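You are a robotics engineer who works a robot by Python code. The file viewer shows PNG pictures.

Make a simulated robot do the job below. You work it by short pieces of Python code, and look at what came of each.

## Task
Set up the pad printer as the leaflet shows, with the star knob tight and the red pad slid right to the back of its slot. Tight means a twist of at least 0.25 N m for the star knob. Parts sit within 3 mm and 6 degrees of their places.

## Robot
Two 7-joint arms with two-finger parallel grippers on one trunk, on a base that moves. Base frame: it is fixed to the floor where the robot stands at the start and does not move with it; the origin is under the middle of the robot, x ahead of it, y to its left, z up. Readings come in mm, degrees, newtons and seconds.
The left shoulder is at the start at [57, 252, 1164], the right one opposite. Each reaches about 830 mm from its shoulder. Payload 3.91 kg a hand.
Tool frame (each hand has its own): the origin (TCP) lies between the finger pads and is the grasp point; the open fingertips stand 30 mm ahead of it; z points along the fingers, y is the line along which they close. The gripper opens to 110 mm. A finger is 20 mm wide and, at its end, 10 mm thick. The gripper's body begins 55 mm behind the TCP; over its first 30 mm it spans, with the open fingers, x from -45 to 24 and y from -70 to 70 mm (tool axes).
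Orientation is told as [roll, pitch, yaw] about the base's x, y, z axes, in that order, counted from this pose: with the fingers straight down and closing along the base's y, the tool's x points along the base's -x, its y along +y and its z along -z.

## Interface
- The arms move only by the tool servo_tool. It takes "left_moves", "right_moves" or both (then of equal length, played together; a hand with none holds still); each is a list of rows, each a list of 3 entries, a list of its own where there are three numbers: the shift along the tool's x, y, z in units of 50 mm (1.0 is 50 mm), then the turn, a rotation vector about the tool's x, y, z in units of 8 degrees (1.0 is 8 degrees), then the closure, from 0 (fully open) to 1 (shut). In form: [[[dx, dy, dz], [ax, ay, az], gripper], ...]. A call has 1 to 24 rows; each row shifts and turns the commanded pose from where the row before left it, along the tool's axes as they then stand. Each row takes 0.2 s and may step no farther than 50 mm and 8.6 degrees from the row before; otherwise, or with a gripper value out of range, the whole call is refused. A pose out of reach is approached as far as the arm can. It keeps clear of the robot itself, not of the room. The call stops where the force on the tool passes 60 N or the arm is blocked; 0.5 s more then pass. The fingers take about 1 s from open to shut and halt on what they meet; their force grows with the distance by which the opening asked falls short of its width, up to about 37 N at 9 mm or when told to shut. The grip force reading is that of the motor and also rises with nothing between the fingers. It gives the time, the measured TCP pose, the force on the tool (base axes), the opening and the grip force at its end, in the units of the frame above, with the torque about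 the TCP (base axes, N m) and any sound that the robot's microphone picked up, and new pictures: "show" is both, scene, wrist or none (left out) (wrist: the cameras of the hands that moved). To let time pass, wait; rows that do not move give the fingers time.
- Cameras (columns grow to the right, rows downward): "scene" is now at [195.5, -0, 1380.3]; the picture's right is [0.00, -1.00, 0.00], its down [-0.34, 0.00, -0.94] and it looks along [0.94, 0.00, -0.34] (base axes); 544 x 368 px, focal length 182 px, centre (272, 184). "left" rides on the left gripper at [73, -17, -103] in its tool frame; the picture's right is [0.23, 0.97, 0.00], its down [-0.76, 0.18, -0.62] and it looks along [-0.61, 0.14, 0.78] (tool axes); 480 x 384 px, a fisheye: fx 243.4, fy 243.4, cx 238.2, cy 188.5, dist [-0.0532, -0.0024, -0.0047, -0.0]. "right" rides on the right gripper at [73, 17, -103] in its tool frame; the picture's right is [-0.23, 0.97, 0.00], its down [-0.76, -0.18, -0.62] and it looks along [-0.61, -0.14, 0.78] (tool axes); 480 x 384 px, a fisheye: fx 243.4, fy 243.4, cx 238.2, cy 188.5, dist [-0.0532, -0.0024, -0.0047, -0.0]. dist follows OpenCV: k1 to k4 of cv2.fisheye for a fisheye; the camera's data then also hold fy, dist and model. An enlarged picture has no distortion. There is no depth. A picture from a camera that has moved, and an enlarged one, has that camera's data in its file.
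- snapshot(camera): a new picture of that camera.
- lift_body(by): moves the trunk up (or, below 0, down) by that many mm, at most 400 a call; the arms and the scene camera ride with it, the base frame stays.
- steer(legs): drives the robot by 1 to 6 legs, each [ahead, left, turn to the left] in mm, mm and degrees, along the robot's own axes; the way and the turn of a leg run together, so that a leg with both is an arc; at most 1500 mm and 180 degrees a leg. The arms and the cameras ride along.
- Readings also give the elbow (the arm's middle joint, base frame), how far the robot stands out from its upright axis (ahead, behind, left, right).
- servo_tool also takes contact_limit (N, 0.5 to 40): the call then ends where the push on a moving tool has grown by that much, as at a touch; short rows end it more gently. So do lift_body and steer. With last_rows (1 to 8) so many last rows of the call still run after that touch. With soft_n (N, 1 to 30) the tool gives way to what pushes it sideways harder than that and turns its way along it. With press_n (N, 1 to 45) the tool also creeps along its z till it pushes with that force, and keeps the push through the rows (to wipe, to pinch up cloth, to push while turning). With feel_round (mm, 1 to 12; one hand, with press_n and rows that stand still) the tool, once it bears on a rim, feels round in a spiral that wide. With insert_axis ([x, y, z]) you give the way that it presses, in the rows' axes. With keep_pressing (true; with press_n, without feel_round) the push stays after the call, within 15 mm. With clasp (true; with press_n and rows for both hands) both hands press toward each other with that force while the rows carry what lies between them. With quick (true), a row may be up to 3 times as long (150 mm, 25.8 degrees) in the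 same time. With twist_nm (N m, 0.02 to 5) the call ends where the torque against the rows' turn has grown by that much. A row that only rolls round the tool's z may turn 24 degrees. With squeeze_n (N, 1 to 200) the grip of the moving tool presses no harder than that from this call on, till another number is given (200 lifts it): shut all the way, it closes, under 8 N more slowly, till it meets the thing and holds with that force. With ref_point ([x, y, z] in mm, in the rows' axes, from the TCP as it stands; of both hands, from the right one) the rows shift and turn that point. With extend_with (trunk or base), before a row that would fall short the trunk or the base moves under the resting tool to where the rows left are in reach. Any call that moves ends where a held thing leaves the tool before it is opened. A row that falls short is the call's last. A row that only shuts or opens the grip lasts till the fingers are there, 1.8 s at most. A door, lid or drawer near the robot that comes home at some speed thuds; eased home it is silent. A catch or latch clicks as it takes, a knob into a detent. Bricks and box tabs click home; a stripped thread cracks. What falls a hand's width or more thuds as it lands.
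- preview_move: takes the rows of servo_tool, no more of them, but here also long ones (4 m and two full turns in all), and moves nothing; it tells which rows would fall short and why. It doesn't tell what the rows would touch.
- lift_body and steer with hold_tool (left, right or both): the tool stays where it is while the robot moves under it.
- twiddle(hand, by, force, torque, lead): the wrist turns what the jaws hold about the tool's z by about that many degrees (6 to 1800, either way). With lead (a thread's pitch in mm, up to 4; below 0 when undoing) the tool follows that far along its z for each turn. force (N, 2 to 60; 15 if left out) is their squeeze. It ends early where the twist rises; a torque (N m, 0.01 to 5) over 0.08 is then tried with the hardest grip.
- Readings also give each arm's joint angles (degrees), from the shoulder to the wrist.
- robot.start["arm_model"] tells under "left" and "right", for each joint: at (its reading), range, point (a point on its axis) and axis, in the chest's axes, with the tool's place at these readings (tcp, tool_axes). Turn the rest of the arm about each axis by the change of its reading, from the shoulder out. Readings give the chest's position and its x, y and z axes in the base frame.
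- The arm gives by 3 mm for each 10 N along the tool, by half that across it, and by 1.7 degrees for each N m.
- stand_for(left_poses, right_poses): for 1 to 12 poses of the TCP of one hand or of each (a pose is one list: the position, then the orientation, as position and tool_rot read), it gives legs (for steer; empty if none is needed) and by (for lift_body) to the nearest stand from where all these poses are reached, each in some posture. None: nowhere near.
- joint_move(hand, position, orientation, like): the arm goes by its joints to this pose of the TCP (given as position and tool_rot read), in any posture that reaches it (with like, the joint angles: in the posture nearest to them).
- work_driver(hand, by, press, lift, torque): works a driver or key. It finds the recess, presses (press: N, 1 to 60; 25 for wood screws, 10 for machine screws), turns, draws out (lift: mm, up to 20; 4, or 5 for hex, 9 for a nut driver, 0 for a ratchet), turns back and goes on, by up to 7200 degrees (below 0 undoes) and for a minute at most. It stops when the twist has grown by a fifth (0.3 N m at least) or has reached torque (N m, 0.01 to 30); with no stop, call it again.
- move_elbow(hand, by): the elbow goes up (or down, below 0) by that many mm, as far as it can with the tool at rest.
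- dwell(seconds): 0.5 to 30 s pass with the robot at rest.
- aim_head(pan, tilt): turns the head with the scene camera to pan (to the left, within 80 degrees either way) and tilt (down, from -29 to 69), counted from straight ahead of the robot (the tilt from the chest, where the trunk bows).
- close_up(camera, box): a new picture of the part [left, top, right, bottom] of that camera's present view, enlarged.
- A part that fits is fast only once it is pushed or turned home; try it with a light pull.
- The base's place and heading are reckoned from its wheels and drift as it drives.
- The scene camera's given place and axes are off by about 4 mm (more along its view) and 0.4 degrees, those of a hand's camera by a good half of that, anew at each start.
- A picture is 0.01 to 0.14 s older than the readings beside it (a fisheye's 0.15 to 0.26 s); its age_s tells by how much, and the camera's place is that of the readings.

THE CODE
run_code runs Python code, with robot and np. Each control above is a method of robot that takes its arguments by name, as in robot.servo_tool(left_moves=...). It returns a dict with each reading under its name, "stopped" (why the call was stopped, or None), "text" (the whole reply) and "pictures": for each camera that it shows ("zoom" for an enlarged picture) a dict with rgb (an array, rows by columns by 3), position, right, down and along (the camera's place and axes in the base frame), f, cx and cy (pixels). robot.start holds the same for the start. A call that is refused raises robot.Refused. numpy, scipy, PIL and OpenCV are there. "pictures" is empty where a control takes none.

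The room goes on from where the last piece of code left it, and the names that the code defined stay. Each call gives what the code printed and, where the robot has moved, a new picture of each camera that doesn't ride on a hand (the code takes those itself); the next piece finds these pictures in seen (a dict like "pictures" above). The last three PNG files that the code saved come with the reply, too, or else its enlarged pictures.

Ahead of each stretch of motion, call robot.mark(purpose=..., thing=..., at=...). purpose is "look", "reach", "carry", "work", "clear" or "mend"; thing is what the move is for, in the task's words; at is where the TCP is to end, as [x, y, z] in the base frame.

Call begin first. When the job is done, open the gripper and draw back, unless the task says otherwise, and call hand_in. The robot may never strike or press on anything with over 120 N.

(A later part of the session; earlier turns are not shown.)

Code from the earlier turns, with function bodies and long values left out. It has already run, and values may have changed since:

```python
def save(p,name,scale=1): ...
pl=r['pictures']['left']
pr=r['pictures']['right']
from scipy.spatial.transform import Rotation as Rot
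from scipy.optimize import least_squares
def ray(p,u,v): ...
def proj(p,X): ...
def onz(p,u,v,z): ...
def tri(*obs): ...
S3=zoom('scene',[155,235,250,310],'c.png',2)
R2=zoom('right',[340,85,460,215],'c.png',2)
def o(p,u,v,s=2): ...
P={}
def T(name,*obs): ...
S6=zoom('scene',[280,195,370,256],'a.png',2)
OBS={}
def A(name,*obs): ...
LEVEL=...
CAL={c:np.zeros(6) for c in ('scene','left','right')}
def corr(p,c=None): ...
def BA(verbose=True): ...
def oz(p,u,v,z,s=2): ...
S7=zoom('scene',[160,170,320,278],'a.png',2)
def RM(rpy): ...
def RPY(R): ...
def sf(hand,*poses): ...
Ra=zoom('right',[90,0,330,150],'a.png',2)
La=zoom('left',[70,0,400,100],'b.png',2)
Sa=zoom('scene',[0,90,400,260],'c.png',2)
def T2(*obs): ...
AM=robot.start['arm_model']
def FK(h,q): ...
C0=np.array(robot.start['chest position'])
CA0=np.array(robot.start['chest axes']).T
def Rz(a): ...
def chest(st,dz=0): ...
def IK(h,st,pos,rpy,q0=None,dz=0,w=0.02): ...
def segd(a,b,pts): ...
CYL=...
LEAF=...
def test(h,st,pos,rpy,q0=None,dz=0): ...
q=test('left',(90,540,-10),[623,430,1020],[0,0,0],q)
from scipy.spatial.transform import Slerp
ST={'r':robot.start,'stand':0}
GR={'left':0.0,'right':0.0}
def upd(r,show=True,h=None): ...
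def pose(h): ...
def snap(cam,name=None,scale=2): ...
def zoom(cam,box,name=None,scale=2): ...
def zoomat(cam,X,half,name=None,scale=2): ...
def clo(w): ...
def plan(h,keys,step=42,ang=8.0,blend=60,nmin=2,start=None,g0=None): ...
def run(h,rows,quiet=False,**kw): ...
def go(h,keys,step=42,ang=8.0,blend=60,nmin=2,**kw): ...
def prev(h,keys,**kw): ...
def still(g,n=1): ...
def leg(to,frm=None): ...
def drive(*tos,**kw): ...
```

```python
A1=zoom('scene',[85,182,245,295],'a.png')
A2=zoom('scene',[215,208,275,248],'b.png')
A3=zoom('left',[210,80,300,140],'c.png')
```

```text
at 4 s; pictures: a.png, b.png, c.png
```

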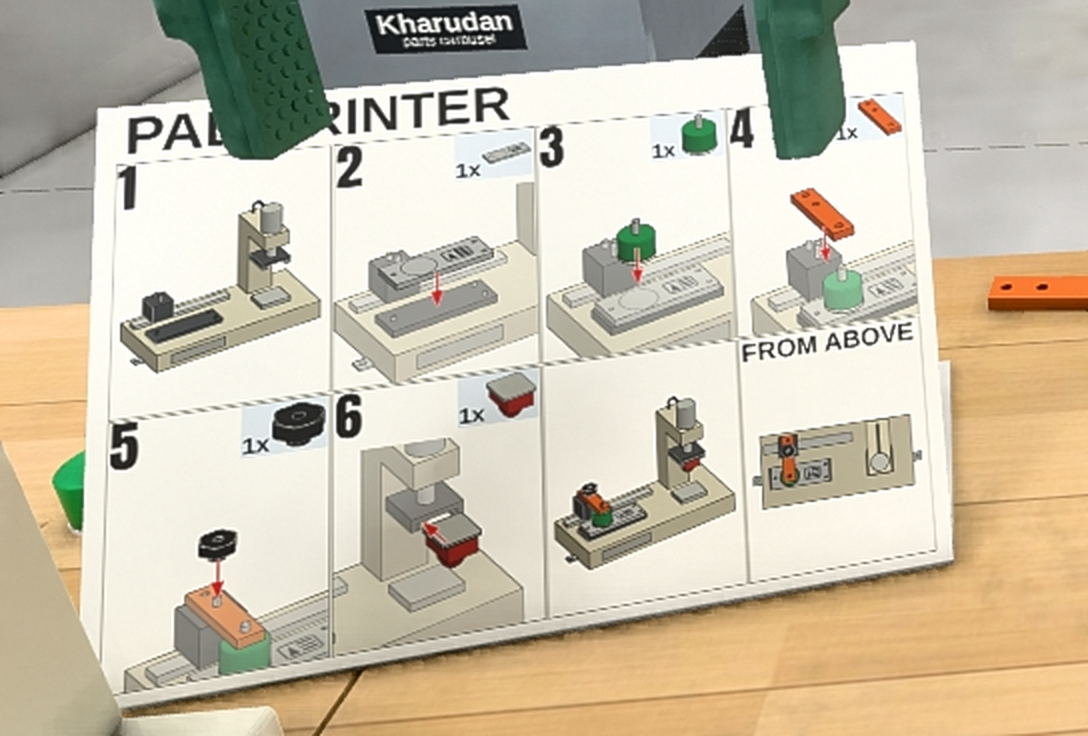

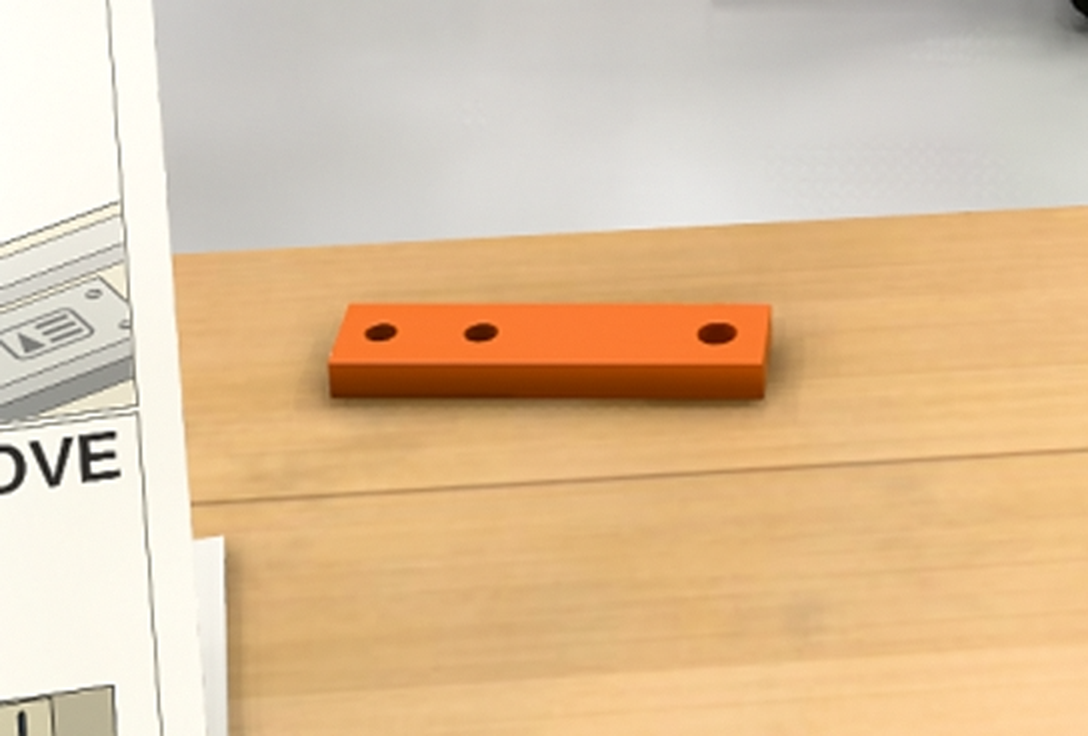

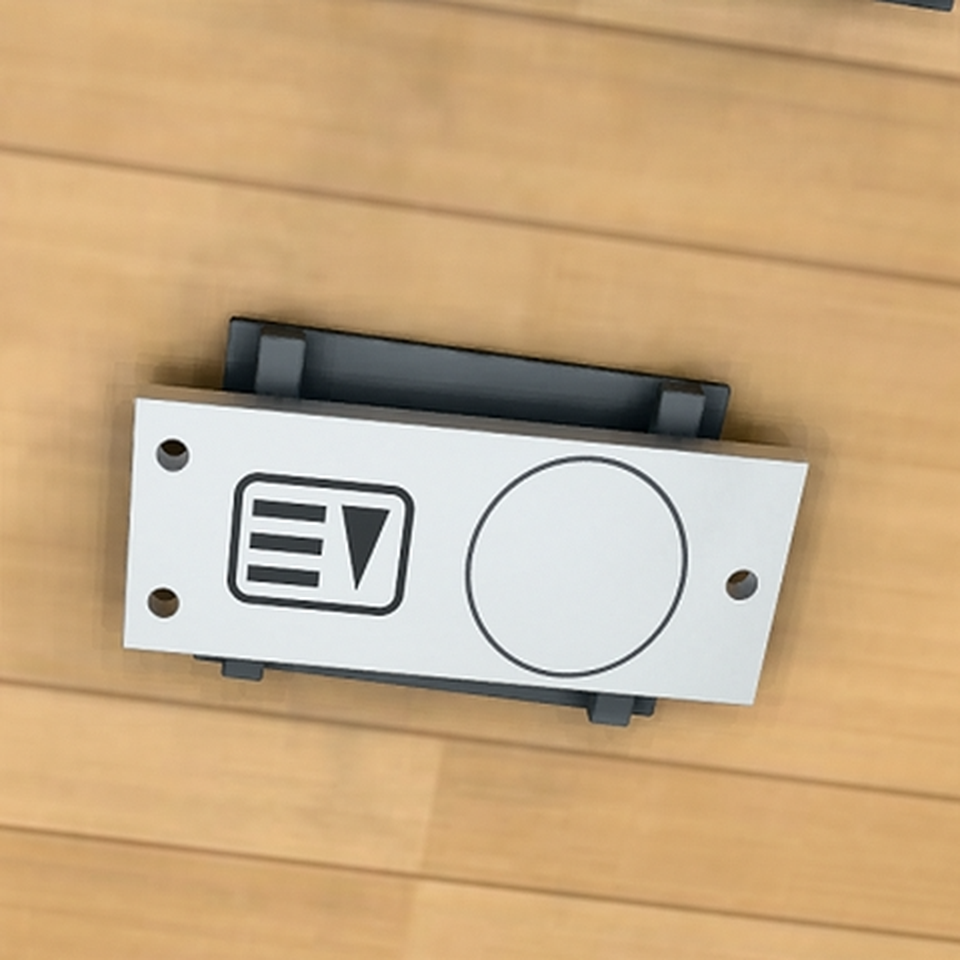

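```python
A4=zoom('scene',[145,285,235,345],'a.png')
A5=zoom('scene',[0,255,100,345],'b.png')
A6=zoom('left',[225,15,320,80],'c.png')
```

```text
at 4 s; pictures: a.png, b.png, c.png
```

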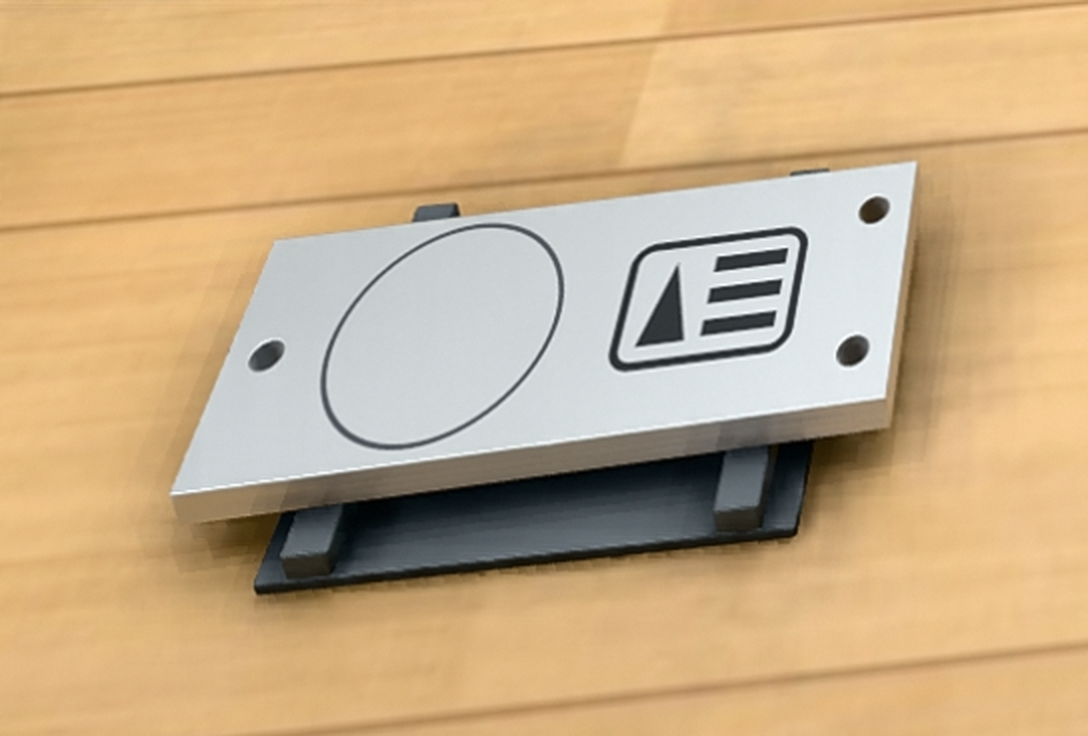

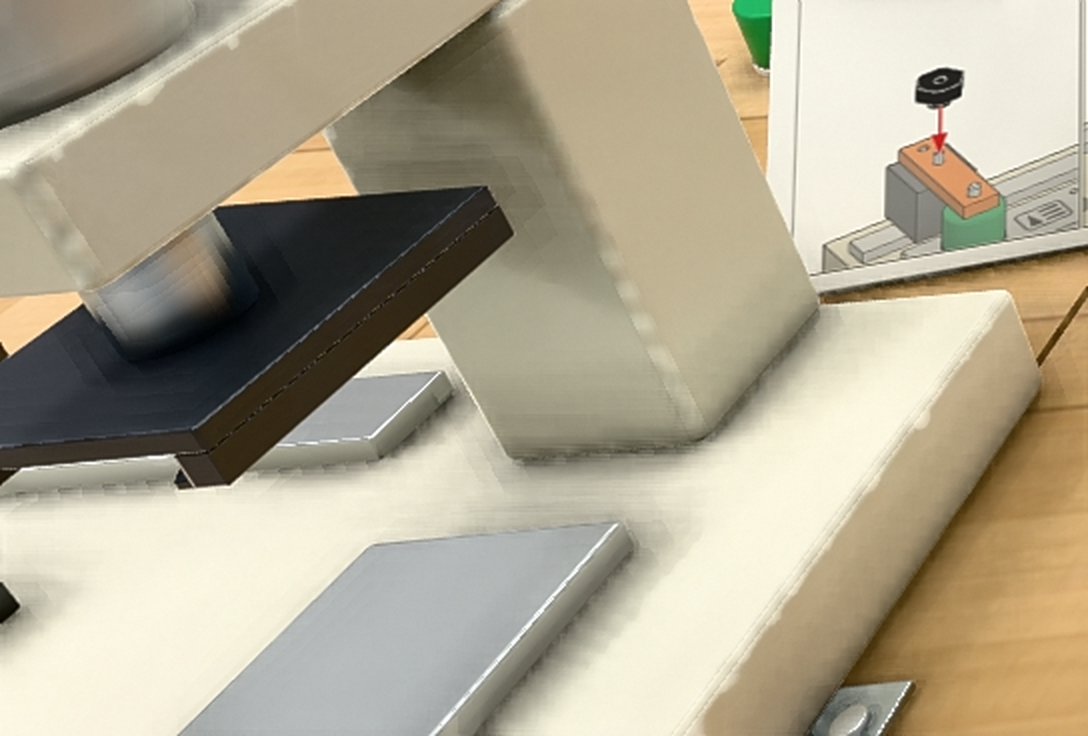

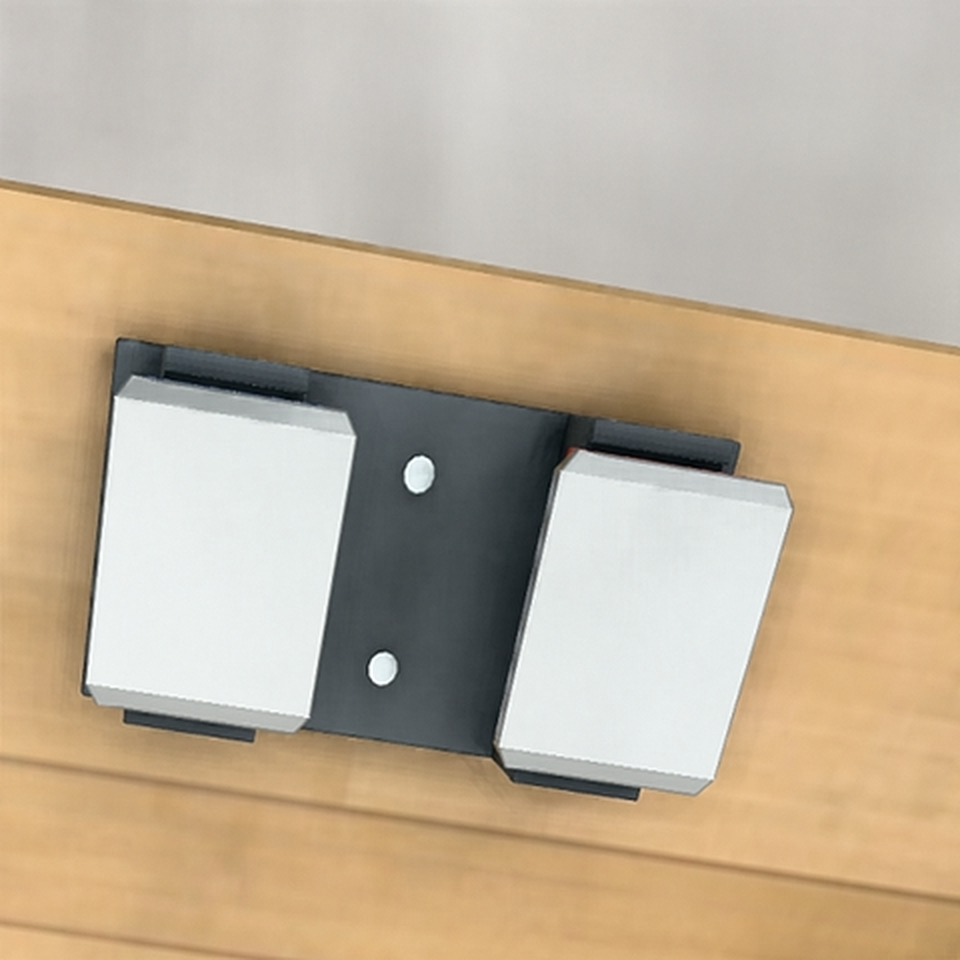

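```python
SO={0:np.zeros(3)}; SC={0:np.zeros(3),1:np.array([97.3,-313.2,0])}
def corr(p,c=None,so=None,world=True):
    c=CAL[p['cam']] if c is None else c
    R=np.array([p['right'],p['down'],p['along']]).T
    R2_=R@Rot.from_rotvec(np.radians(c[3:])).as_matrix(); pos=np.array(p['position'])+R@c[:3]
    k=p['stand']
    if world and k in SC:
        so=SO.get(k,np.zeros(3)) if so is None else so
        M=Rz(so[2]); pos=M@(pos-SC[k])+SC[k]+[so[0],so[1],0]; R2_=M@R2_
    q=dict(p); q['position']=pos; q['right'],q['down'],q['along']=R2_.T
    return q
def loc(p): return corr(p,world=False)
def toS(X,k=None):
    k=ST['stand'] if k is None else k
    so=SO.get(k,SO[max(SO)]); c=SC.get(k,SC[max(SC)])
    return Rz(-so[2])@(np.asarray(X,float)-c-[so[0],so[1],0])+c
DIST=[]
def BA(verbose=True,only=None):
    names=list(OBS); cams=['scene','left','right']
    ks=sorted({p['stand'] for n in names for p,_,_ in OBS[n]}-{0}); nb=18+3*len(ks)
    x0=np.concatenate([CAL[c] for c in cams]+[SO.get(k,SO[max(SO)]) for k in ks]+[P[n] if n in P else tri(*OBS[n])[0] for n in names])
    def f(x):
        cal={c:x[6*i:6*i+6] for i,c in enumerate(cams)}; so={k:x[18+3*i:21+3*i] for i,k in enumerate(ks)}; so[0]=np.zeros(3)
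        X={n:x[nb+3*i:nb+3+3*i] for i,n in enumerate(names)}
        r=[]; cache={}
        for n in names:
            for p,u,v in OBS[n]:
                if id(p) not in cache: cache[id(p)]=corr(p,cal[p['cam']],so[p['stand']])
                q=cache[id(p)]; sig=np.hypot(0.7,0.15*q['f']/np.linalg.norm(X[n]-q['position']))
                r+=list((proj(q,X[n])-[u,v])/sig)
        for c in cams:
            k=1 if c=='scene' else 0.6
            r+=list(cal[c]/(k*np.array([3,3,5,.3,.3,.3])))
        for k in ks: r+=list(so[k]/[20,20,1.5])
        for g in LEVEL:
            zs=np.array([X[n][2] for n in g]); r+=list((zs-zs.mean())/0.2)
        for a,b,c,d in DIST: r.append((np.linalg.norm(X[a]-X[b])-np.linalg.norm(X[c]-X[d]))/0.2)
        return np.array(r)
    s=least_squares(f,x0,loss='soft_l1',x_scale='jac',max_nfev=30)
    for i,c in enumerate(cams): CAL[c]=s.x[6*i:6*i+6]
    for i,k in enumerate(ks): SO[k]=s.x[18+3*i:21+3*i]
    for i,n in enumerate(names): P[n]=s.x[nb+3*i:nb+3+3*i]
    if verbose:
        print(CAL,SO,s.cost)
        for n in (only or names): print(n,P[n],[round(float(np.linalg.norm(proj(corr(p),P[n])-[u,v])),1) for p,u,v in OBS[n]])
A('holeL',o(A3,741,584),o(A4,266,355)); A('holeRF',o(A3,173,455),o(A4,852,350)); A('holeRB',o(A3,163,602),o(A4,874,209))
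A('plFL',o(A3,809,464),o(A4,171,494)); A('plFR',o(A3,135,398),o(A4,886,399)); A('plBR',o(A3,124,647),o(A4,917,162)); A('plBL',o(A3,753,704),o(A4,275,240))
A('scr1',o(A6,419,474)); A('scr2',o(A6,383,668))
A('padFL',o(A6,793,511)); A('padFR',o(A6,560,468)); A('padBL',o(A6,714,780)); A('padBR',o(A6,497,746))
A('leafBR',o(A1,953,560)); A('leafTR',o(A1,915,42),o(S7,961,70))
A('barH1',o(A2,717,333),o(S6,428,255)); A('barFR',o(A2,767,364),o(S6,465,271)); A('barBR',o(A2,772,305),o(S6,454,238)); A('barFRb',o(A2,765,399),o(S6,465,292))
A('slotFRtop',o(A5,193,430)); A('slotBRtop',o(A5,486,186),o(S3,668,123))
LEVEL.append(['barH1','barFR','barBR']); LEVEL.append(['slotFRtop','slotBRtop'])
DIST+= [('holeL','holeRF','pinL','pinRF'),('holeL','holeRB','pinL','pinRB')]
BA()
```

```text
{'scene': array([ 1.51,  1.18, -0.14,  0.14,  0.3 ,  0.07]), 'left': array([ 0.4 ,  1.7 ,  0.12, -0.05,  0.09,  0.11]), 'right': array([ 0.28, -1.24,  1.94,  0.06, -0.04, -0.08])} {0: array([0., 0., 0.]), 1: array([ 3.05, -8.4 ,  0.04])} 78.6801959418755
pinL [557.11 465.36 915.2 ] [0.9, 0.7, 0.4]
pinRF [551.47 331.07 915.3 ] [0.1, 0.7, 0.3]
pinRB [585.46 334.02 915.31] [0.3, 0.7, 0.3]
bedFL [526.99 475.65 908.02] [0.4, 1.4, 0.4]
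bedFR [541.35 316.67 908.05] [0.2, 1.3, 1.4]
bedBR [598.3  322.19 908.04] [0.6, 1.3, 0.9]
bedBL [584.32 481.18 908.03] [0.3, 1.0]
stud [623.18 429.28 981.39] [0.1, 0.2]
bpin [651.15 431.9  968.79] [0.1, 0.2]
blkFR [610.23 403.94 958.43] [0.4, 1.6]
blkFL [605.88 451.42 958.4 ] [0.3, 1.2]
blkBR [663.62 409.08 958.43] [0.2, 0.5]
holeL [652.75 -42.83 864.76] [0.4, 0.3, 0.7, 2.6]
holeRF [ 651.9  -177.26  864.75] [0.8, 0.7, 1.0, 0.3, 1.8]
holeRB [ 686.03 -173.06  864.77] [0.6, 0.4, 0.7, 0.7, 1.3]
plFL [622.8  -37.01 864.73] [0.3, 0.4, 0.8, 0.9]
plFR [ 641.03 -187.55  864.7 ] [0.4, 0.3, 1.7, 1.3, 1.3]
plBR [ 698.63 -180.24  864.74] [0.9, 0.2, 0.8, 0.3, 0.7]
plBL [680.25 -30.12 864.77] [0.5, 0.2, 0.6, 1.5]
knob [ 540.14 -436.92  859.32] [0.2, 0.8]
scr1 [ 478.68 -115.1   845.91] [0.3, 0.2, 0.4]
scr2 [ 519.16 -111.39  845.93] [0.2, 0.3, 0.4]
padFL [466.4  -40.77 903.84] [0.6, 3.0, 0.1]
padFR [470.64 -93.23 903.91] [0.8, 0.2, 1.0]
padBL [518.69 -36.4  903.87] [0.3, 0.4, 0.4]
padBR [523.21 -88.75 903.87] [0.4, 0.6, 0.1]
slotFLtop [ 547.62  219.88 1030.32] [0.4, 3.0, 0.7]
slotFRtop [ 554.14  152.7  1030.26] [0.5, 0.8, 1.2, 0.5]
anvFL [549.62 219.82 907.78] [0.4, 2.6, 0.8]
anvFR [555.63 150.99 907.76] [0.3, 1.5, 1.5]
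tab [595.1   87.11 845.3 ] [0.1, 0.2]
leafBR [ 832.19 -171.45  848.85] [0.2, 0.1, 0.2]
leafTR [ 977.91 -138.99 1112.88] [0.1, 0.2]
barH1 [1088.48 -252.98  864.62] [0.6, 4.8]
barFR [1073.1  -267.81  864.62] [0.6, 6.4]
barBR [1102.59 -266.87  864.63] [1.7, 3.0]
barFRb [1074.62 -266.85  852.4 ] [0.6, 3.8]
slotBRtop [ 624.83  158.84 1030.23] [0.5, 1.0]
at 4 s; pictures: none, as the robot has not moved
```

```python
c=(P['plFL']+P['plFR']+P['plBL']+P['plBR'])/4
d=(P['plFR']+P['plBR']-P['plFL']-P['plBL']); d[2]=0; d/=np.linalg.norm(d)
g=toS(c+15*d); yaw=np.degrees(np.arctan2(d[1],d[0]))+180; print(g,yaw)
keys=[([g[0],g[1],1010],[0,0,yaw],clo(78)),([g[0],g[1],935],None,None)]
prev('left',keys)
robot.mark(purpose='reach',thing='printing plate',at=[float(g[0]),float(g[1]),885])
r=go('left',keys)
B0=snap('left','a.png'); B1=zoom('left',[130,40,350,260],'b.png')
```

```text
[ 659.57 -115.57  864.73] 96.94276813669526
16 rows: every row is in reach
t: 7.5
left_position: [658.9, -115.0, 935.3]
left_tool_rot: [0.2, -0.3, 97.1]
left_contact_force: [0.0, 0.4, -0.5]
left_torque: [0.02, 0.01, -0.02]
left_gripper_width: 78.0
left_gripper_force: 0.0
left_joint angles: [125.4, 33.3, -114.4, 86.4, -79.0, 73.0, -32.8]
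left_elbow: [446.6, 90.7, 1211.7]
left joints allow a turn about the tool's z of: [140.0, -210.0]
robot x, y, heading: [97.4, -313.3, -0.7]
chest position: [134.4, -316.9, 1172.0]
at 8 s; pictures: scene, a.png, b.png
```

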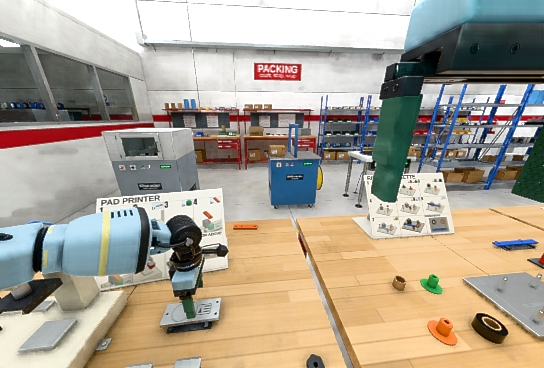

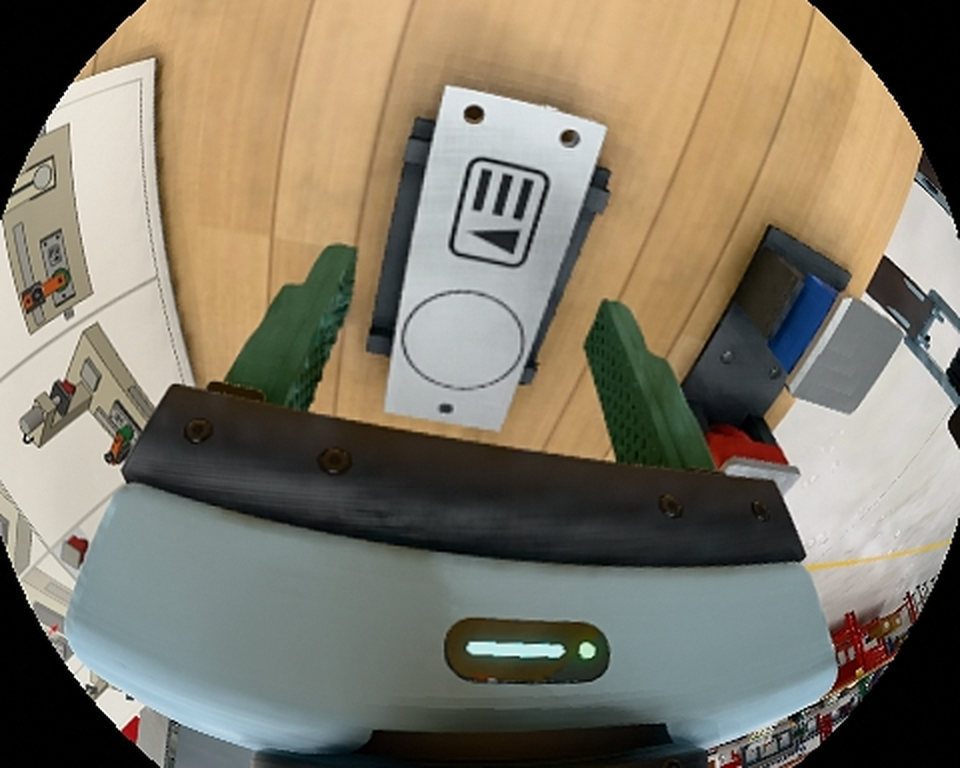

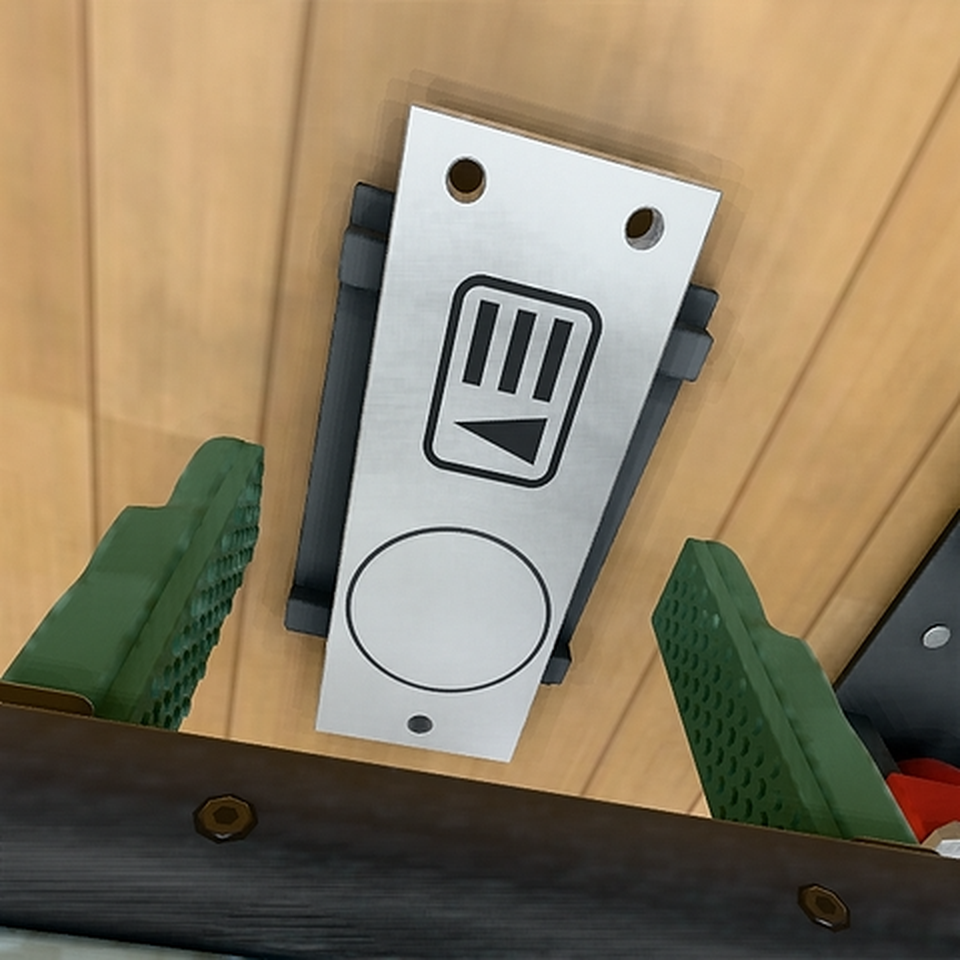

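```python
PN={}
def pkey(p): return (p['cam'],)+tuple(np.round(p['position'],1))
def BA(verbose=True,only=None):
    names=list(OBS); cams=['scene','left','right']
    ks=sorted({p['stand'] for n in names for p,_,_ in OBS[n]}-{0})
    pks=sorted({pkey(p) for n in names for p,_,_ in OBS[n]})
    na=18+3*len(ks); nb=na+6*len(pks); ni={n:i for i,n in enumerate(names)}
    x0=np.concatenate([CAL[c] for c in cams]+[SO.get(k,SO[max(SO)]) for k in ks]+[PN.get(k,np.zeros(6)) for k in pks]+[P[n] if n in P else tri(*[(corr(p),u,v) for p,u,v in OBS[n]])[0] for n in names])
    pics={}
    for n in names:
        for p,u,v in OBS[n]: pics.setdefault(id(p),[p,[],[]]); pics[id(p)][1].append(ni[n]); pics[id(p)][2].append([u,v])
    pics=[(p,np.array(i),np.array(uv),pks.index(pkey(p))) for p,i,uv in pics.values()]
    def f(x):
        cal={c:x[6*i:6*i+6] for i,c in enumerate(cams)}; so={k:x[18+3*i:21+3*i] for i,k in enumerate(ks)}; so[0]=np.zeros(3)
        pn=x[na:nb].reshape(-1,6); X=x[nb:].reshape(-1,3); r=[]
        for p,i,uv,j in pics:
            q=corr(p,cal[p['cam']]+pn[j],so[p['stand']])
            c=(X[i]-q['position'])@np.array([q['right'],q['down'],q['along']]).T
            sig=np.hypot(0.6,0.1*q['f']/c[:,2:3])
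            r.append(((c[:,:2]/c[:,2:3]*q['f']+[q['cx'],q['cy']]-uv)/sig).ravel())
        for c in cams: r.append(cal[c]/((1 if c=='scene' else 0.6)*np.array([3,3,5,.3,.3,.3])))
        for k in ks: r.append(so[k]/[20,20,1.5])
        r.append((pn/[.3,.3,.3,.07,.07,.07]).ravel())
        for g in LEVEL:
            zs=X[[ni[n] for n in g],2]; r.append((zs-zs.mean())/0.2)
        for a,b,c,d in DIST: r.append([(np.linalg.norm(X[ni[a]]-X[ni[b]])-np.linalg.norm(X[ni[c]]-X[ni[d]]))/0.2])
        return np.concatenate(r)
    s=least_squares(f,x0,loss='soft_l1',f_scale=2,x_scale='jac',max_nfev=25)
    for i,c in enumerate(cams): CAL[c]=s.x[6*i:6*i+6]
    for i,k in enumerate(ks): SO[k]=s.x[18+3*i:21+3*i]
    for i,k in enumerate(pks): PN[k]=s.x[na+6*i:na+6*i+6]
    for i,n in enumerate(names): P[n]=s.x[nb+3*i:nb+3+3*i]
    if verbose:
        print(CAL,SO,s.cost)
        for n in (only or names): print(n,P[n],[round(float(np.linalg.norm(proj(corr(p,CAL[p['cam']]+PN[pkey(p)]),P[n])-[u,v])),1) for p,u,v in OBS[n]])
A('holeL',o(B1,420,724)); A('holeRF',o(B1,644,228)); A('holeRB',o(B1,466,180))
A('plFL',o(B1,510,762)); A('plFR',o(B1,721,191)); A('plBR',o(B1,412,105)); A('plBL',o(B1,316,730)); A('scr2',o(B1,936,637))
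BA()
print(PN)
def totool(p,X): t,R=p['tool']; return R.T@(np.asarray(X)-t)
def fromtool(p,x): t,R=p['tool']; return t+R@np.asarray(x,float)
def ony_tool(p,u,v,ax,val,s=2):
    o_,d_=ray(loc(p),u/s,v/s); t,R=p['tool']; o_=R.T@(o_-t); d_=R.T@d_; return o_+d_*(val-o_[ax])/d_[ax]
print('tips',ony_tool(B1,264,445,1,-39),ony_tool(B1,688,539,1,39),ony_tool(B1,652,622,1,39))
print('screws',ony_tool(B1,226,817,0,24),ony_tool(B1,824,906,0,24))
for n in ('holeL','holeRF','holeRB','plFL','plFR','plBR','plBL'): print(n,totool(B1,toS(P[n])))
A4['cam']='scene'
o_,d_=ray(corr(A4),889/2,428/2); X=P['plFR']; t=((X-o_)[:2]@d_[:2])/(d_[:2]@d_[:2]); print('bottom',o_+t*d_)
o_,d_=ray(corr(A4),181/2,523/2); X=P['plFL']; t=((X-o_)[:2]@d_[:2])/(d_[:2]@d_[:2]); print('bottom',o_+t*d_)
```

```text
{'scene': array([ 1.91, -0.7 ,  0.31,  0.03,  0.12, -0.01]), 'left': array([ 0.12,  1.56, -2.77,  0.12,  0.09,  0.04]), 'right': array([ 2.26, -2.63,  1.85,  0.02,  0.03, -0.12])} {0: array([0., 0., 0.]), 1: array([ 2.58, -4.64,  0.11])} 62.791812272036985
pinL [552.54 461.86 920.1 ] [0.2, 0.3, 0.2]
pinRF [547.52 329.09 920.17] [0.2, 0.2, 0.3]
pinRB [581.17 332.1  920.18] [0.3, 0.5, 0.3]
bedFL [523.14 472.77 912.58] [0.3, 0.5, 0.5]
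bedFR [537.76 314.98 912.64] [0.2, 1.0, 1.6]
bedBR [594.14 320.51 912.62] [0.4, 0.4, 1.1]
bedBL [579.88 478.28 912.6 ] [0.2, 0.6]
stud [618.8  427.04 985.29] [0.0, 0.1]
bpin [646.5  429.71 972.76] [0.1, 0.2]
blkFR [605.91 401.83 962.65] [0.5, 1.5]
blkFL [601.45 448.82 962.6 ] [0.5, 1.2]
blkBR [658.73 406.94 962.64] [0.2, 0.5]
holeL [646.42 -41.   872.76] [0.5, 0.7, 0.4, 0.7, 0.0]
holeRF [ 646.07 -173.87  872.73] [0.2, 0.5, 0.4, 0.1, 0.5, 0.1]
holeRB [ 679.75 -169.66  872.73] [0.1, 0.3, 0.2, 0.4, 0.5, 0.0]
plFL [616.98 -35.62 872.66] [0.4, 0.2, 0.2, 0.5, 0.3]
plFR [ 635.61 -184.08  872.53] [0.2, 0.6, 0.9, 0.6, 0.8, 0.3]
plBR [ 692.23 -176.78  872.67] [0.2, 0.6, 0.9, 0.3, 0.2, 0.1]
plBL [673.55 -28.59 872.75] [0.2, 0.1, 0.2, 0.3, 0.2]
knob [ 533.71 -426.1   872.16] [0.0, 0.1]
scr1 [ 474.63 -112.72  855.51] [0.3, 0.2, 0.3]
scr2 [ 514.45 -108.9   855.55] [0.1, 0.4, 0.1, 0.4]
padFL [462.54 -39.53 912.4 ] [0.9, 2.9, 0.1]
padFR [466.77 -91.21 912.49] [0.8, 0.2, 0.8]
padBL [513.98 -35.13 912.4 ] [0.5, 0.5, 0.6]
padBR [518.56 -86.65 912.4 ] [0.2, 0.5, 0.3]
slotFLtop [ 542.76  217.82 1035.62] [0.7, 2.9, 0.7]
slotFRtop [ 549.05  151.53 1035.54] [0.5, 0.4, 1.1, 0.3]
anvFL [544.6  217.83 914.59] [0.6, 2.7, 1.0]
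anvFR [550.69 149.94 914.57] [0.4, 1.0, 1.4]
tab [588.47  86.62 854.75] [0.1, 0.1]
leafBR [ 824.77 -167.62  855.92] [0.1, 0.0, 0.1]
leafTR [ 968.42 -134.95 1116.63] [0.1, 0.1]
barH1 [1090.57 -246.22  863.08] [0.3, 0.4]
barFR [1075.74 -260.8   863.03] [0.6, 1.0]
barBR [1104.76 -260.92  863.13] [0.5, 0.9]
barFRb [1073.97 -260.38  852.85] [0.1, 0.1]
slotBRtop [ 618.65  157.69 1035.48] [0.2, 0.3]
{('left', np.float64(369.8), np.float64(138.7), np.float64(1392.7)): array([-0.11,  0.07, -0.11,  0.02, -0.01, -0.02]), ('left', np.float64(467.6), np.float64(-182.8), np.float64(1392.3)): array([ 0.08,  0.02,  0.05, -0.02,  0.03,  0.02]), ('left', np.float64(684.5), np.float64(-185.7), np.float64(1037.8)): array([ 0.03, -0.05,  0.03,  0.02, -0.  ,  0.  ]), ('right', np.float64(258.6), np.float64(-135.8), np.float64(1453.0)): array([ 0.05, -0.06,  0.02,  0.  ,  0.  , -0.02]), ('scene', np.float64(195.5), np.float64(-0.0), np.float64(1380.3)): array([-0.05,  0.05,  0.03, -0.01, -0.  ,  0.02]), ('scene', np.float64(291.6), np.float64(-318.6), np.float64(1380.2)): array([ 0.07, -0.06, -0.03,  0.01,  0.01, -0.03])}
tips [  9.23 -39.    31.28] [11.95 39.   24.29] [-6.51 39.   23.59]
screws [ 24.   -23.72 -65.26] [ 24.    25.84 -65.2 ]
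holeL [-78.48   4.62  62.97]
holeRF [53.3  21.64 62.37]
holeRB [ 53.35 -12.3   62.25]
plFL [-87.5   33.14  63.21]
plFR [62.12 33.3  62.56]
plBR [ 61.97 -23.79  62.22]
plBL [-87.38 -23.85  62.92]
bottom [ 635.4  -183.59  862.79]
bottom [617.03 -35.68 863.29]
at 8 s; pictures: none, as the robot has not moved
```

```python
tgt=fromtool(B1,[2.3,3.7,30]); print(tgt)
r=go('left',[(tgt,[0,0,97.1],clo(74))],step=20)
B2=zoom('left',[130,10,370,250],'b.png')
```

```text
[ 655.39 -117.6   905.3 ]
t: 8.5
left_position: [656.3, -115.6, 904.8]
left_tool_rot: [-0.4, 0.3, 97.1]
left_contact_force: [0.5, -0.3, -0.1]
left_torque: [0.0, -0.01, -0.01]
left_gripper_width: 74.3
left_gripper_force: 0.1
left_joint angles: [122.5, 33.4, -115.1, 86.7, -81.4, 69.7, -31.9]
left_elbow: [445.9, 93.3, 1198.5]
left joints allow a turn about the tool's z of: [140.0, -210.0]
robot x, y, heading: [97.3, -313.3, -0.7]
chest position: [134.4, -316.9, 1172.0]
at 9 s; pictures: scene, b.png
```

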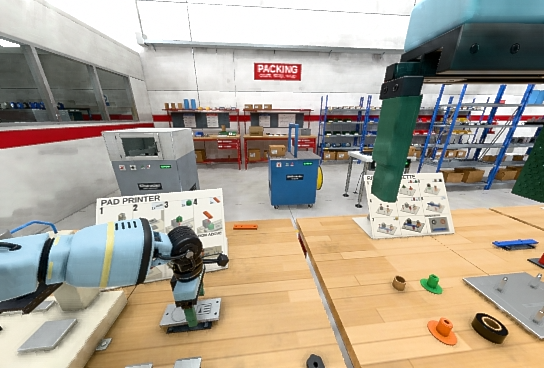

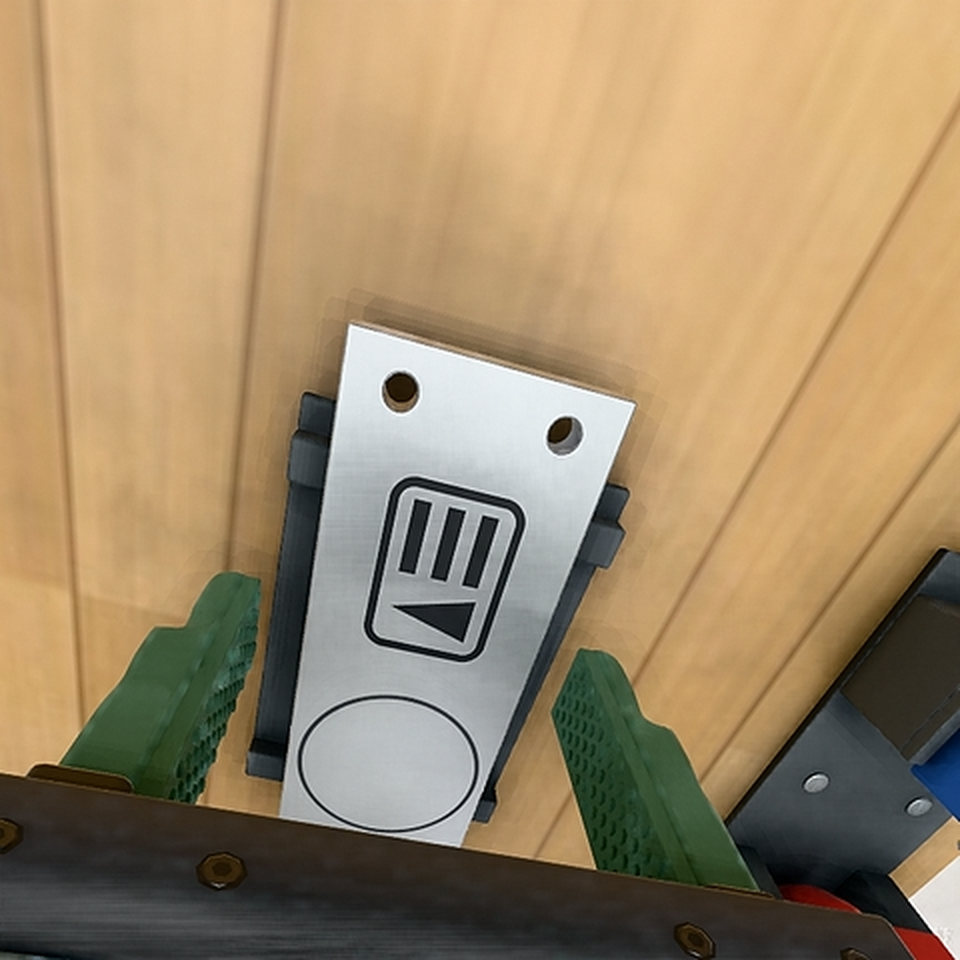

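```python
A('holeRF',o(B2,564,435)); A('holeRB',o(B2,401,391)); A('plFR',o(B2,635,403)); A('plBR',o(B2,349,323)); A('scr2',o(B2,816,782)); A('scr1',o(B2,918,806))
BA(only=['holeL','holeRF','holeRB','plFL','plFR','plBR','plBL','scr1','scr2','pinL','pinRF','pinRB','bedFR'])
for n in ('holeL','holeRF','holeRB','plFL','plFR','plBR','plBL'): print(n,totool(B2,toS(P[n])))
print('tips',ony_tool(B2,260,579,1,-37.15),ony_tool(B2,580,649,1,37.15),ony_tool(B2,551,710,1,37.15))
print('screws',ony_tool(B2,221,870,0,24),ony_tool(B2,694,940,0,24),ony_tool(B1,226,817,0,24),ony_tool(B1,824,906,0,24))
```

```text
{'scene': array([ 1.9 , -0.63,  0.15,  0.04,  0.13, -0.01]), 'left': array([ 0.24,  1.82, -2.62,  0.14,  0.09,  0.03]), 'right': array([ 2.06, -2.57,  1.75,  0.02,  0.03, -0.12])} {0: array([0., 0., 0.]), 1: array([ 2.75, -5.14,  0.12])} 66.60554931745114
holeL [646.87 -41.11 872.13] [0.5, 0.7, 0.4, 0.7, 0.1]
holeRF [ 646.54 -174.17  872.09] [0.2, 0.4, 0.4, 0.1, 0.5, 0.2, 0.2]
holeRB [ 680.23 -169.97  872.11] [0.2, 0.3, 0.2, 0.3, 0.5, 0.2, 0.4]
plFL [617.4  -35.73 872.04] [0.4, 0.2, 0.2, 0.6, 0.3]
plFR [ 636.08 -184.33  871.88] [0.1, 0.6, 0.9, 0.7, 0.8, 0.2, 0.6]
plBR [ 692.78 -177.07  872.03] [0.2, 0.6, 0.9, 0.3, 0.1, 0.1, 0.2]
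plBL [674.03 -28.68 872.13] [0.2, 0.1, 0.2, 0.3, 0.2]
scr1 [ 474.93 -112.9   854.71] [0.3, 0.3, 0.2, 0.2]
scr2 [ 514.77 -109.14  854.79] [0.2, 0.4, 0.1, 0.6, 0.3]
pinL [552.89 462.42 919.48] [0.2, 0.3, 0.2]
pinRF [547.86 329.47 919.55] [0.3, 0.2, 0.3]
pinRB [581.54 332.48 919.56] [0.3, 0.5, 0.3]
bedFR [538.05 315.32 912.06] [0.2, 1.0, 1.6]
holeL [-79.52   2.05  32.24]
holeRF [52.44 19.1  32.85]
holeRB [ 52.5  -14.85  33.07]
plFL [-88.56  30.61  32.09]
plFR [61.2  30.75 33.02]
plBR [ 61.13 -26.41  33.28]
plBL [-88.44 -26.46  32.39]
tips [ 13.46 -37.15  21.31] [11.35 37.15 25.11] [-7.27 37.15 26.24]
screws [ 24.   -25.33 -66.54] [ 24.    24.86 -66.52] [ 24.   -23.51 -65.48] [ 24.    25.81 -65.42]
at 9 s; pictures: none, as the robot has not moved
```

```python
rr=robot.snapshot(camera='left'); print(rr.keys(), rr['text'])
MOUNT={}
for h,p in (('left',pl),('right',pr)):
    t=np.array(robot.start[h+'_position']); R=RM(robot.start[h+'_tool_rot']); Rc=np.array([p['right'],p['down'],p['along']]).T
    MOUNT[h]=(R.T@(p['position']-t),R.T@Rc); print(MOUNT[h][0]); print(np.round(MOUNT[h][1].T,4).tolist())
def toolof(p):
    m,M=MOUNT[p['cam']]; Rc=np.array([p['right'],p['down'],p['along']]).T; R=Rot.from_matrix(Rc@M.T).as_matrix(); return np.array(p['position'])-R@m,R
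for p in (B1,B2): t,R=toolof(p); print(t,RPY(R),p['tool'][0],RPY(p['tool'][1]))
```

```text
dict_keys(['stopped', 'text', 'taken', 'pictures']) taken
[  72.55  -18.24 -103.76]
[[0.2262, 0.9741, -0.0025], [-0.7622, 0.1755, -0.6232], [-0.6065, 0.1428, 0.7821]]
[  73.02   17.   -103.23]
[[-0.2276, 0.9738, 0.0007], [-0.7627, -0.1778, -0.6219], [-0.6053, -0.142, 0.7832]]
[ 657.46 -115.51  934.34] [-0.04 -0.25 97.1 ] [ 658.9 -115.   935.3] [ 0.2 -0.3 97.1]
[ 656.37 -116.74  905.61] [-0.5   0.37 97.14] [ 656.3 -115.6  904.8] [-0.4  0.3 97.1]
at 9 s; pictures: none, as the robot has not moved
```

```python
def mk(sg):
    al=np.array([-0.6063,sg*0.1419,0.7825]); al/=np.linalg.norm(al); ri=np.array([sg*0.2277,0.9737,0]); ri-=al*(ri@al); ri/=np.linalg.norm(ri)
    return np.array([73.,-sg*17.05,-103.]),np.array([ri,np.cross(al,ri),al]).T
MOUNT={'left':mk(1),'right':mk(-1)}
def pose(h):
    p=robot.snapshot(camera=h)['pictures'][h]; p['cam']=h; return toolof(p)
def snap(cam,name=None,scale=2):
    p=robot.snapshot(camera=cam)['pictures'][cam]; p['cam']=cam; p['stand']=ST['stand']
    if cam!='scene': p['tool']=toolof(p)
    if name: save(p,name,scale)
    return p
def zoom(cam,box,name=None,scale=2):
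    z=robot.close_up(camera=cam,box=[int(round(b)) for b in box])['pictures']['zoom']; z['cam']=cam; z['stand']=ST['stand']
    if cam!='scene': z['tool']=toolof(z)
    if name: save(z,name,scale)
    return z
for p in (pl,pr,A3,B1,B2): p['tool']=toolof(p); print(p['tool'][0],RPY(p['tool'][1]))
for n in ('holeL','holeRF','holeRB','plFL','plFR','plBR','plBL'): print(n,totool(B2,toS(P[n])))
print('tips',ony_tool(B2,260,579,1,-37.15),ony_tool(B2,580,649,1,37.15),ony_tool(B2,551,710,1,37.15))
print('screws',ony_tool(B2,221,870,0,24),ony_tool(B2,694,940,0,24),ony_tool(B1,226,817,0,24),ony_tool(B1,824,906,0,24))
print(pose('left')[0])
```

```text
[ 442.98  155.65 1289.81] [-0.06 -0.1   0.01]
[ 331.66 -152.87 1350.05] [-0.02 -0.03  0.01]
[ 540.74 -166.58 1289.27] [-0.04  0.02 -0.6 ]
[ 658.44 -114.9   935.15] [ 0.1  -0.25 97.01]
[ 657.35 -116.12  906.43] [-0.36  0.37 97.05]
holeL [-80.21   3.09  33.76]
holeRF [51.76 20.02 34.54]
holeRB [ 51.79 -13.93  34.74]
plFL [-89.23  31.65  33.62]
plFR [60.54 31.66 34.74]
plBR [ 60.4  -25.5   34.95]
plBL [-89.16 -25.41  33.88]
tips [  9.74 -37.15  29.33] [11.79 37.15 24.45] [-6.49 37.15 25.5 ]
screws [ 24.   -24.23 -65.41] [ 24.    25.39 -65.32] [ 24.   -24.13 -65.43] [ 24.    25.42 -65.39]
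[ 657.35 -116.12  906.43]
at 9 s; pictures: none, as the robot has not moved
```

```python
tgt=fromtool(B2,[0.5,2.5,12.6]); print(tgt)
r=go('left',[(tgt,[0,0,97.0],clo(70))],step=10,contact_limit=8)
t,R=pose('left'); print(t,RPY(R))
B3=zoom('left',[130,10,370,250],'b.png')
```

```text
[ 655.02 -117.    893.82]
t: 9.9
left_position: [654.2, -116.5, 891.3]
left_tool_rot: [0.1, -0.1, 97.2]
left_contact_force: [0.0, 0.3, 0.8]
left_torque: [0.01, -0.03, -0.01]
left_gripper_width: 70.1
left_gripper_force: 0.1
left_joint angles: [121.1, 32.6, -115.5, 86.2, -82.2, 69.1, -31.4]
left_elbow: [454.7, 87.5, 1186.7]
left joints allow a turn about the tool's z of: [140.0, -210.0]
robot x, y, heading: [97.4, -313.3, -0.7]
chest position: [134.4, -316.8, 1172.0]
[ 654.36 -117.47  890.63] [-0.02 -0.18 97.17]
at 10 s; pictures: scene, b.png
```

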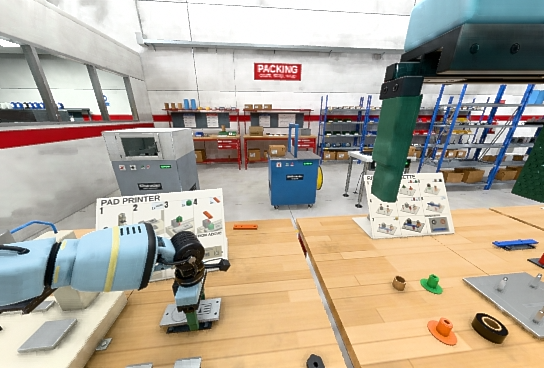

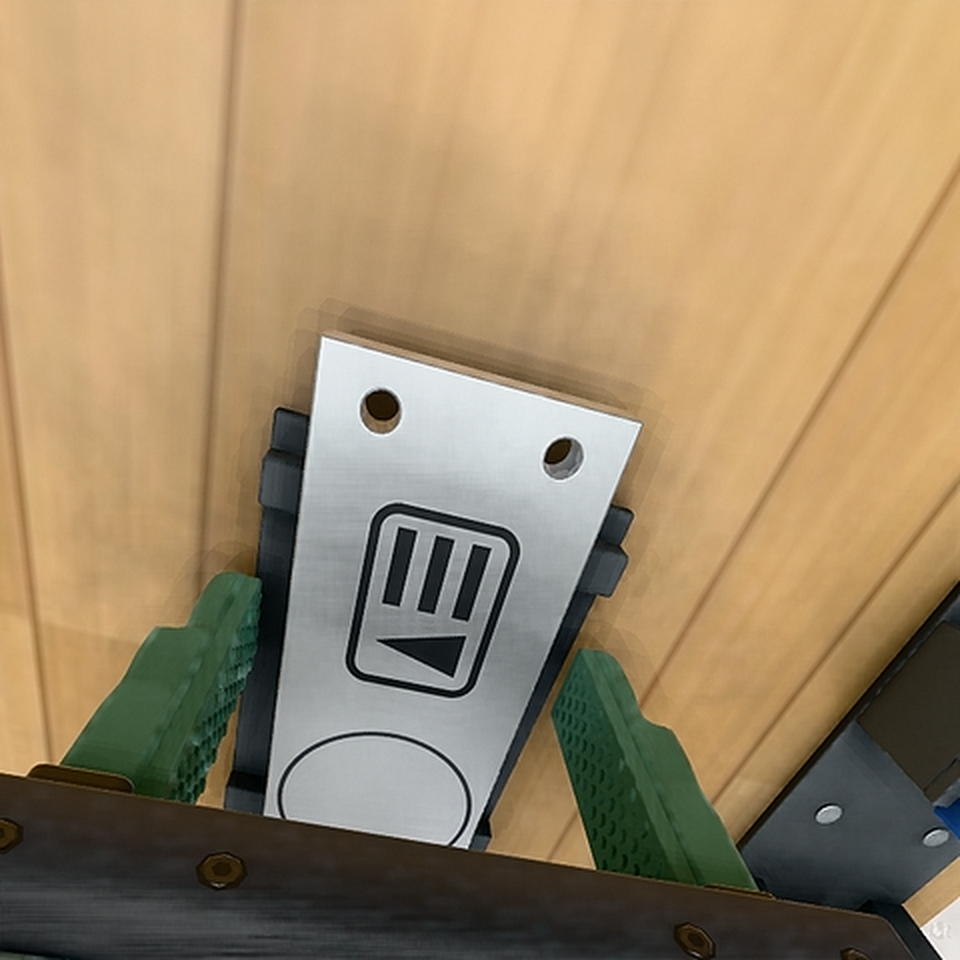

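```python
B4=zoom('left',[130,10,370,250],'b.png'); print(B4['age_s'],B4['tool'][0], np.abs(B4['rgb'].astype(int)-B3['rgb']).mean())
def camtool(h):
    m,M=MOUNT[h]; c=CAL[h]; return m+M@c[:3], M@Rot.from_rotvec(np.radians(c[3:])).as_matrix()
def intool(p):
    m,M=camtool(p['cam']); q=dict(p); q['position']=m; q['right'],q['down'],q['along']=M.T; return q
def pnp(p,model,uv,x0,s=2,prior=None):
    """pose (t, rotvec deg) of a model in the tool frame"""
    q=intool(p); model=np.array(model,float); uv=np.array(uv,float)/s
    def f(x):
        X=Rot.from_rotvec(np.radians(x[3:])).apply(model)+x[:3]
        r=(np.array([proj(q,a) for a in X])-uv).ravel()/0.5
        return r if prior is None else np.r_[r,(x-x0)/prior]
    so=least_squares(f,np.array(x0,float)); return so.x,np.abs(so.fun[:uv.size]*.5).max()
PL=dict(holeL=[-66,0,0],holeRF=[66,17,0],holeRB=[66,-17,0],plFL=[-75,28.5,0],plFR=[75,28.5,0],plBR=[75,-28.5,0],plBL=[-75,-28.5,0])
print(pnp(B1,list(PL.values()),[(420,724),(644,228),(466,180),(510,762),(721,191),(412,105),(316,730)],[-14,0,60,0,0,0]))
m4=[PL[k] for k in ('holeRF','holeRB','plFR','plBR')]
pri=np.array([99,99,99,.3,.3,9])
print(pnp(B2,m4,[(564,435),(401,391),(635,403),(349,323)],[-14,0,30,0,0,0],prior=pri))
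print(pnp(B3,m4,[(563,458),(380,411),(643,423),(322,335)],[-14,0,20,0,0,0],prior=pri))
```

```text
0.213 [ 654.36 -117.47  890.63] 3.1806221064814815
(array([-13.01,   4.62,  62.83,   0.  ,   0.23,  -0.13]), np.float64(0.5177988096312447))
(array([-14.34,   2.49,  35.42,  -0.02,   0.02,   0.06]), np.float64(0.6427996325720358))
(array([-15.46,  -0.46,  18.43,  -0.03,   0.03,  -0.03]), np.float64(0.592734259529692))
at 10 s; pictures: b.png
```

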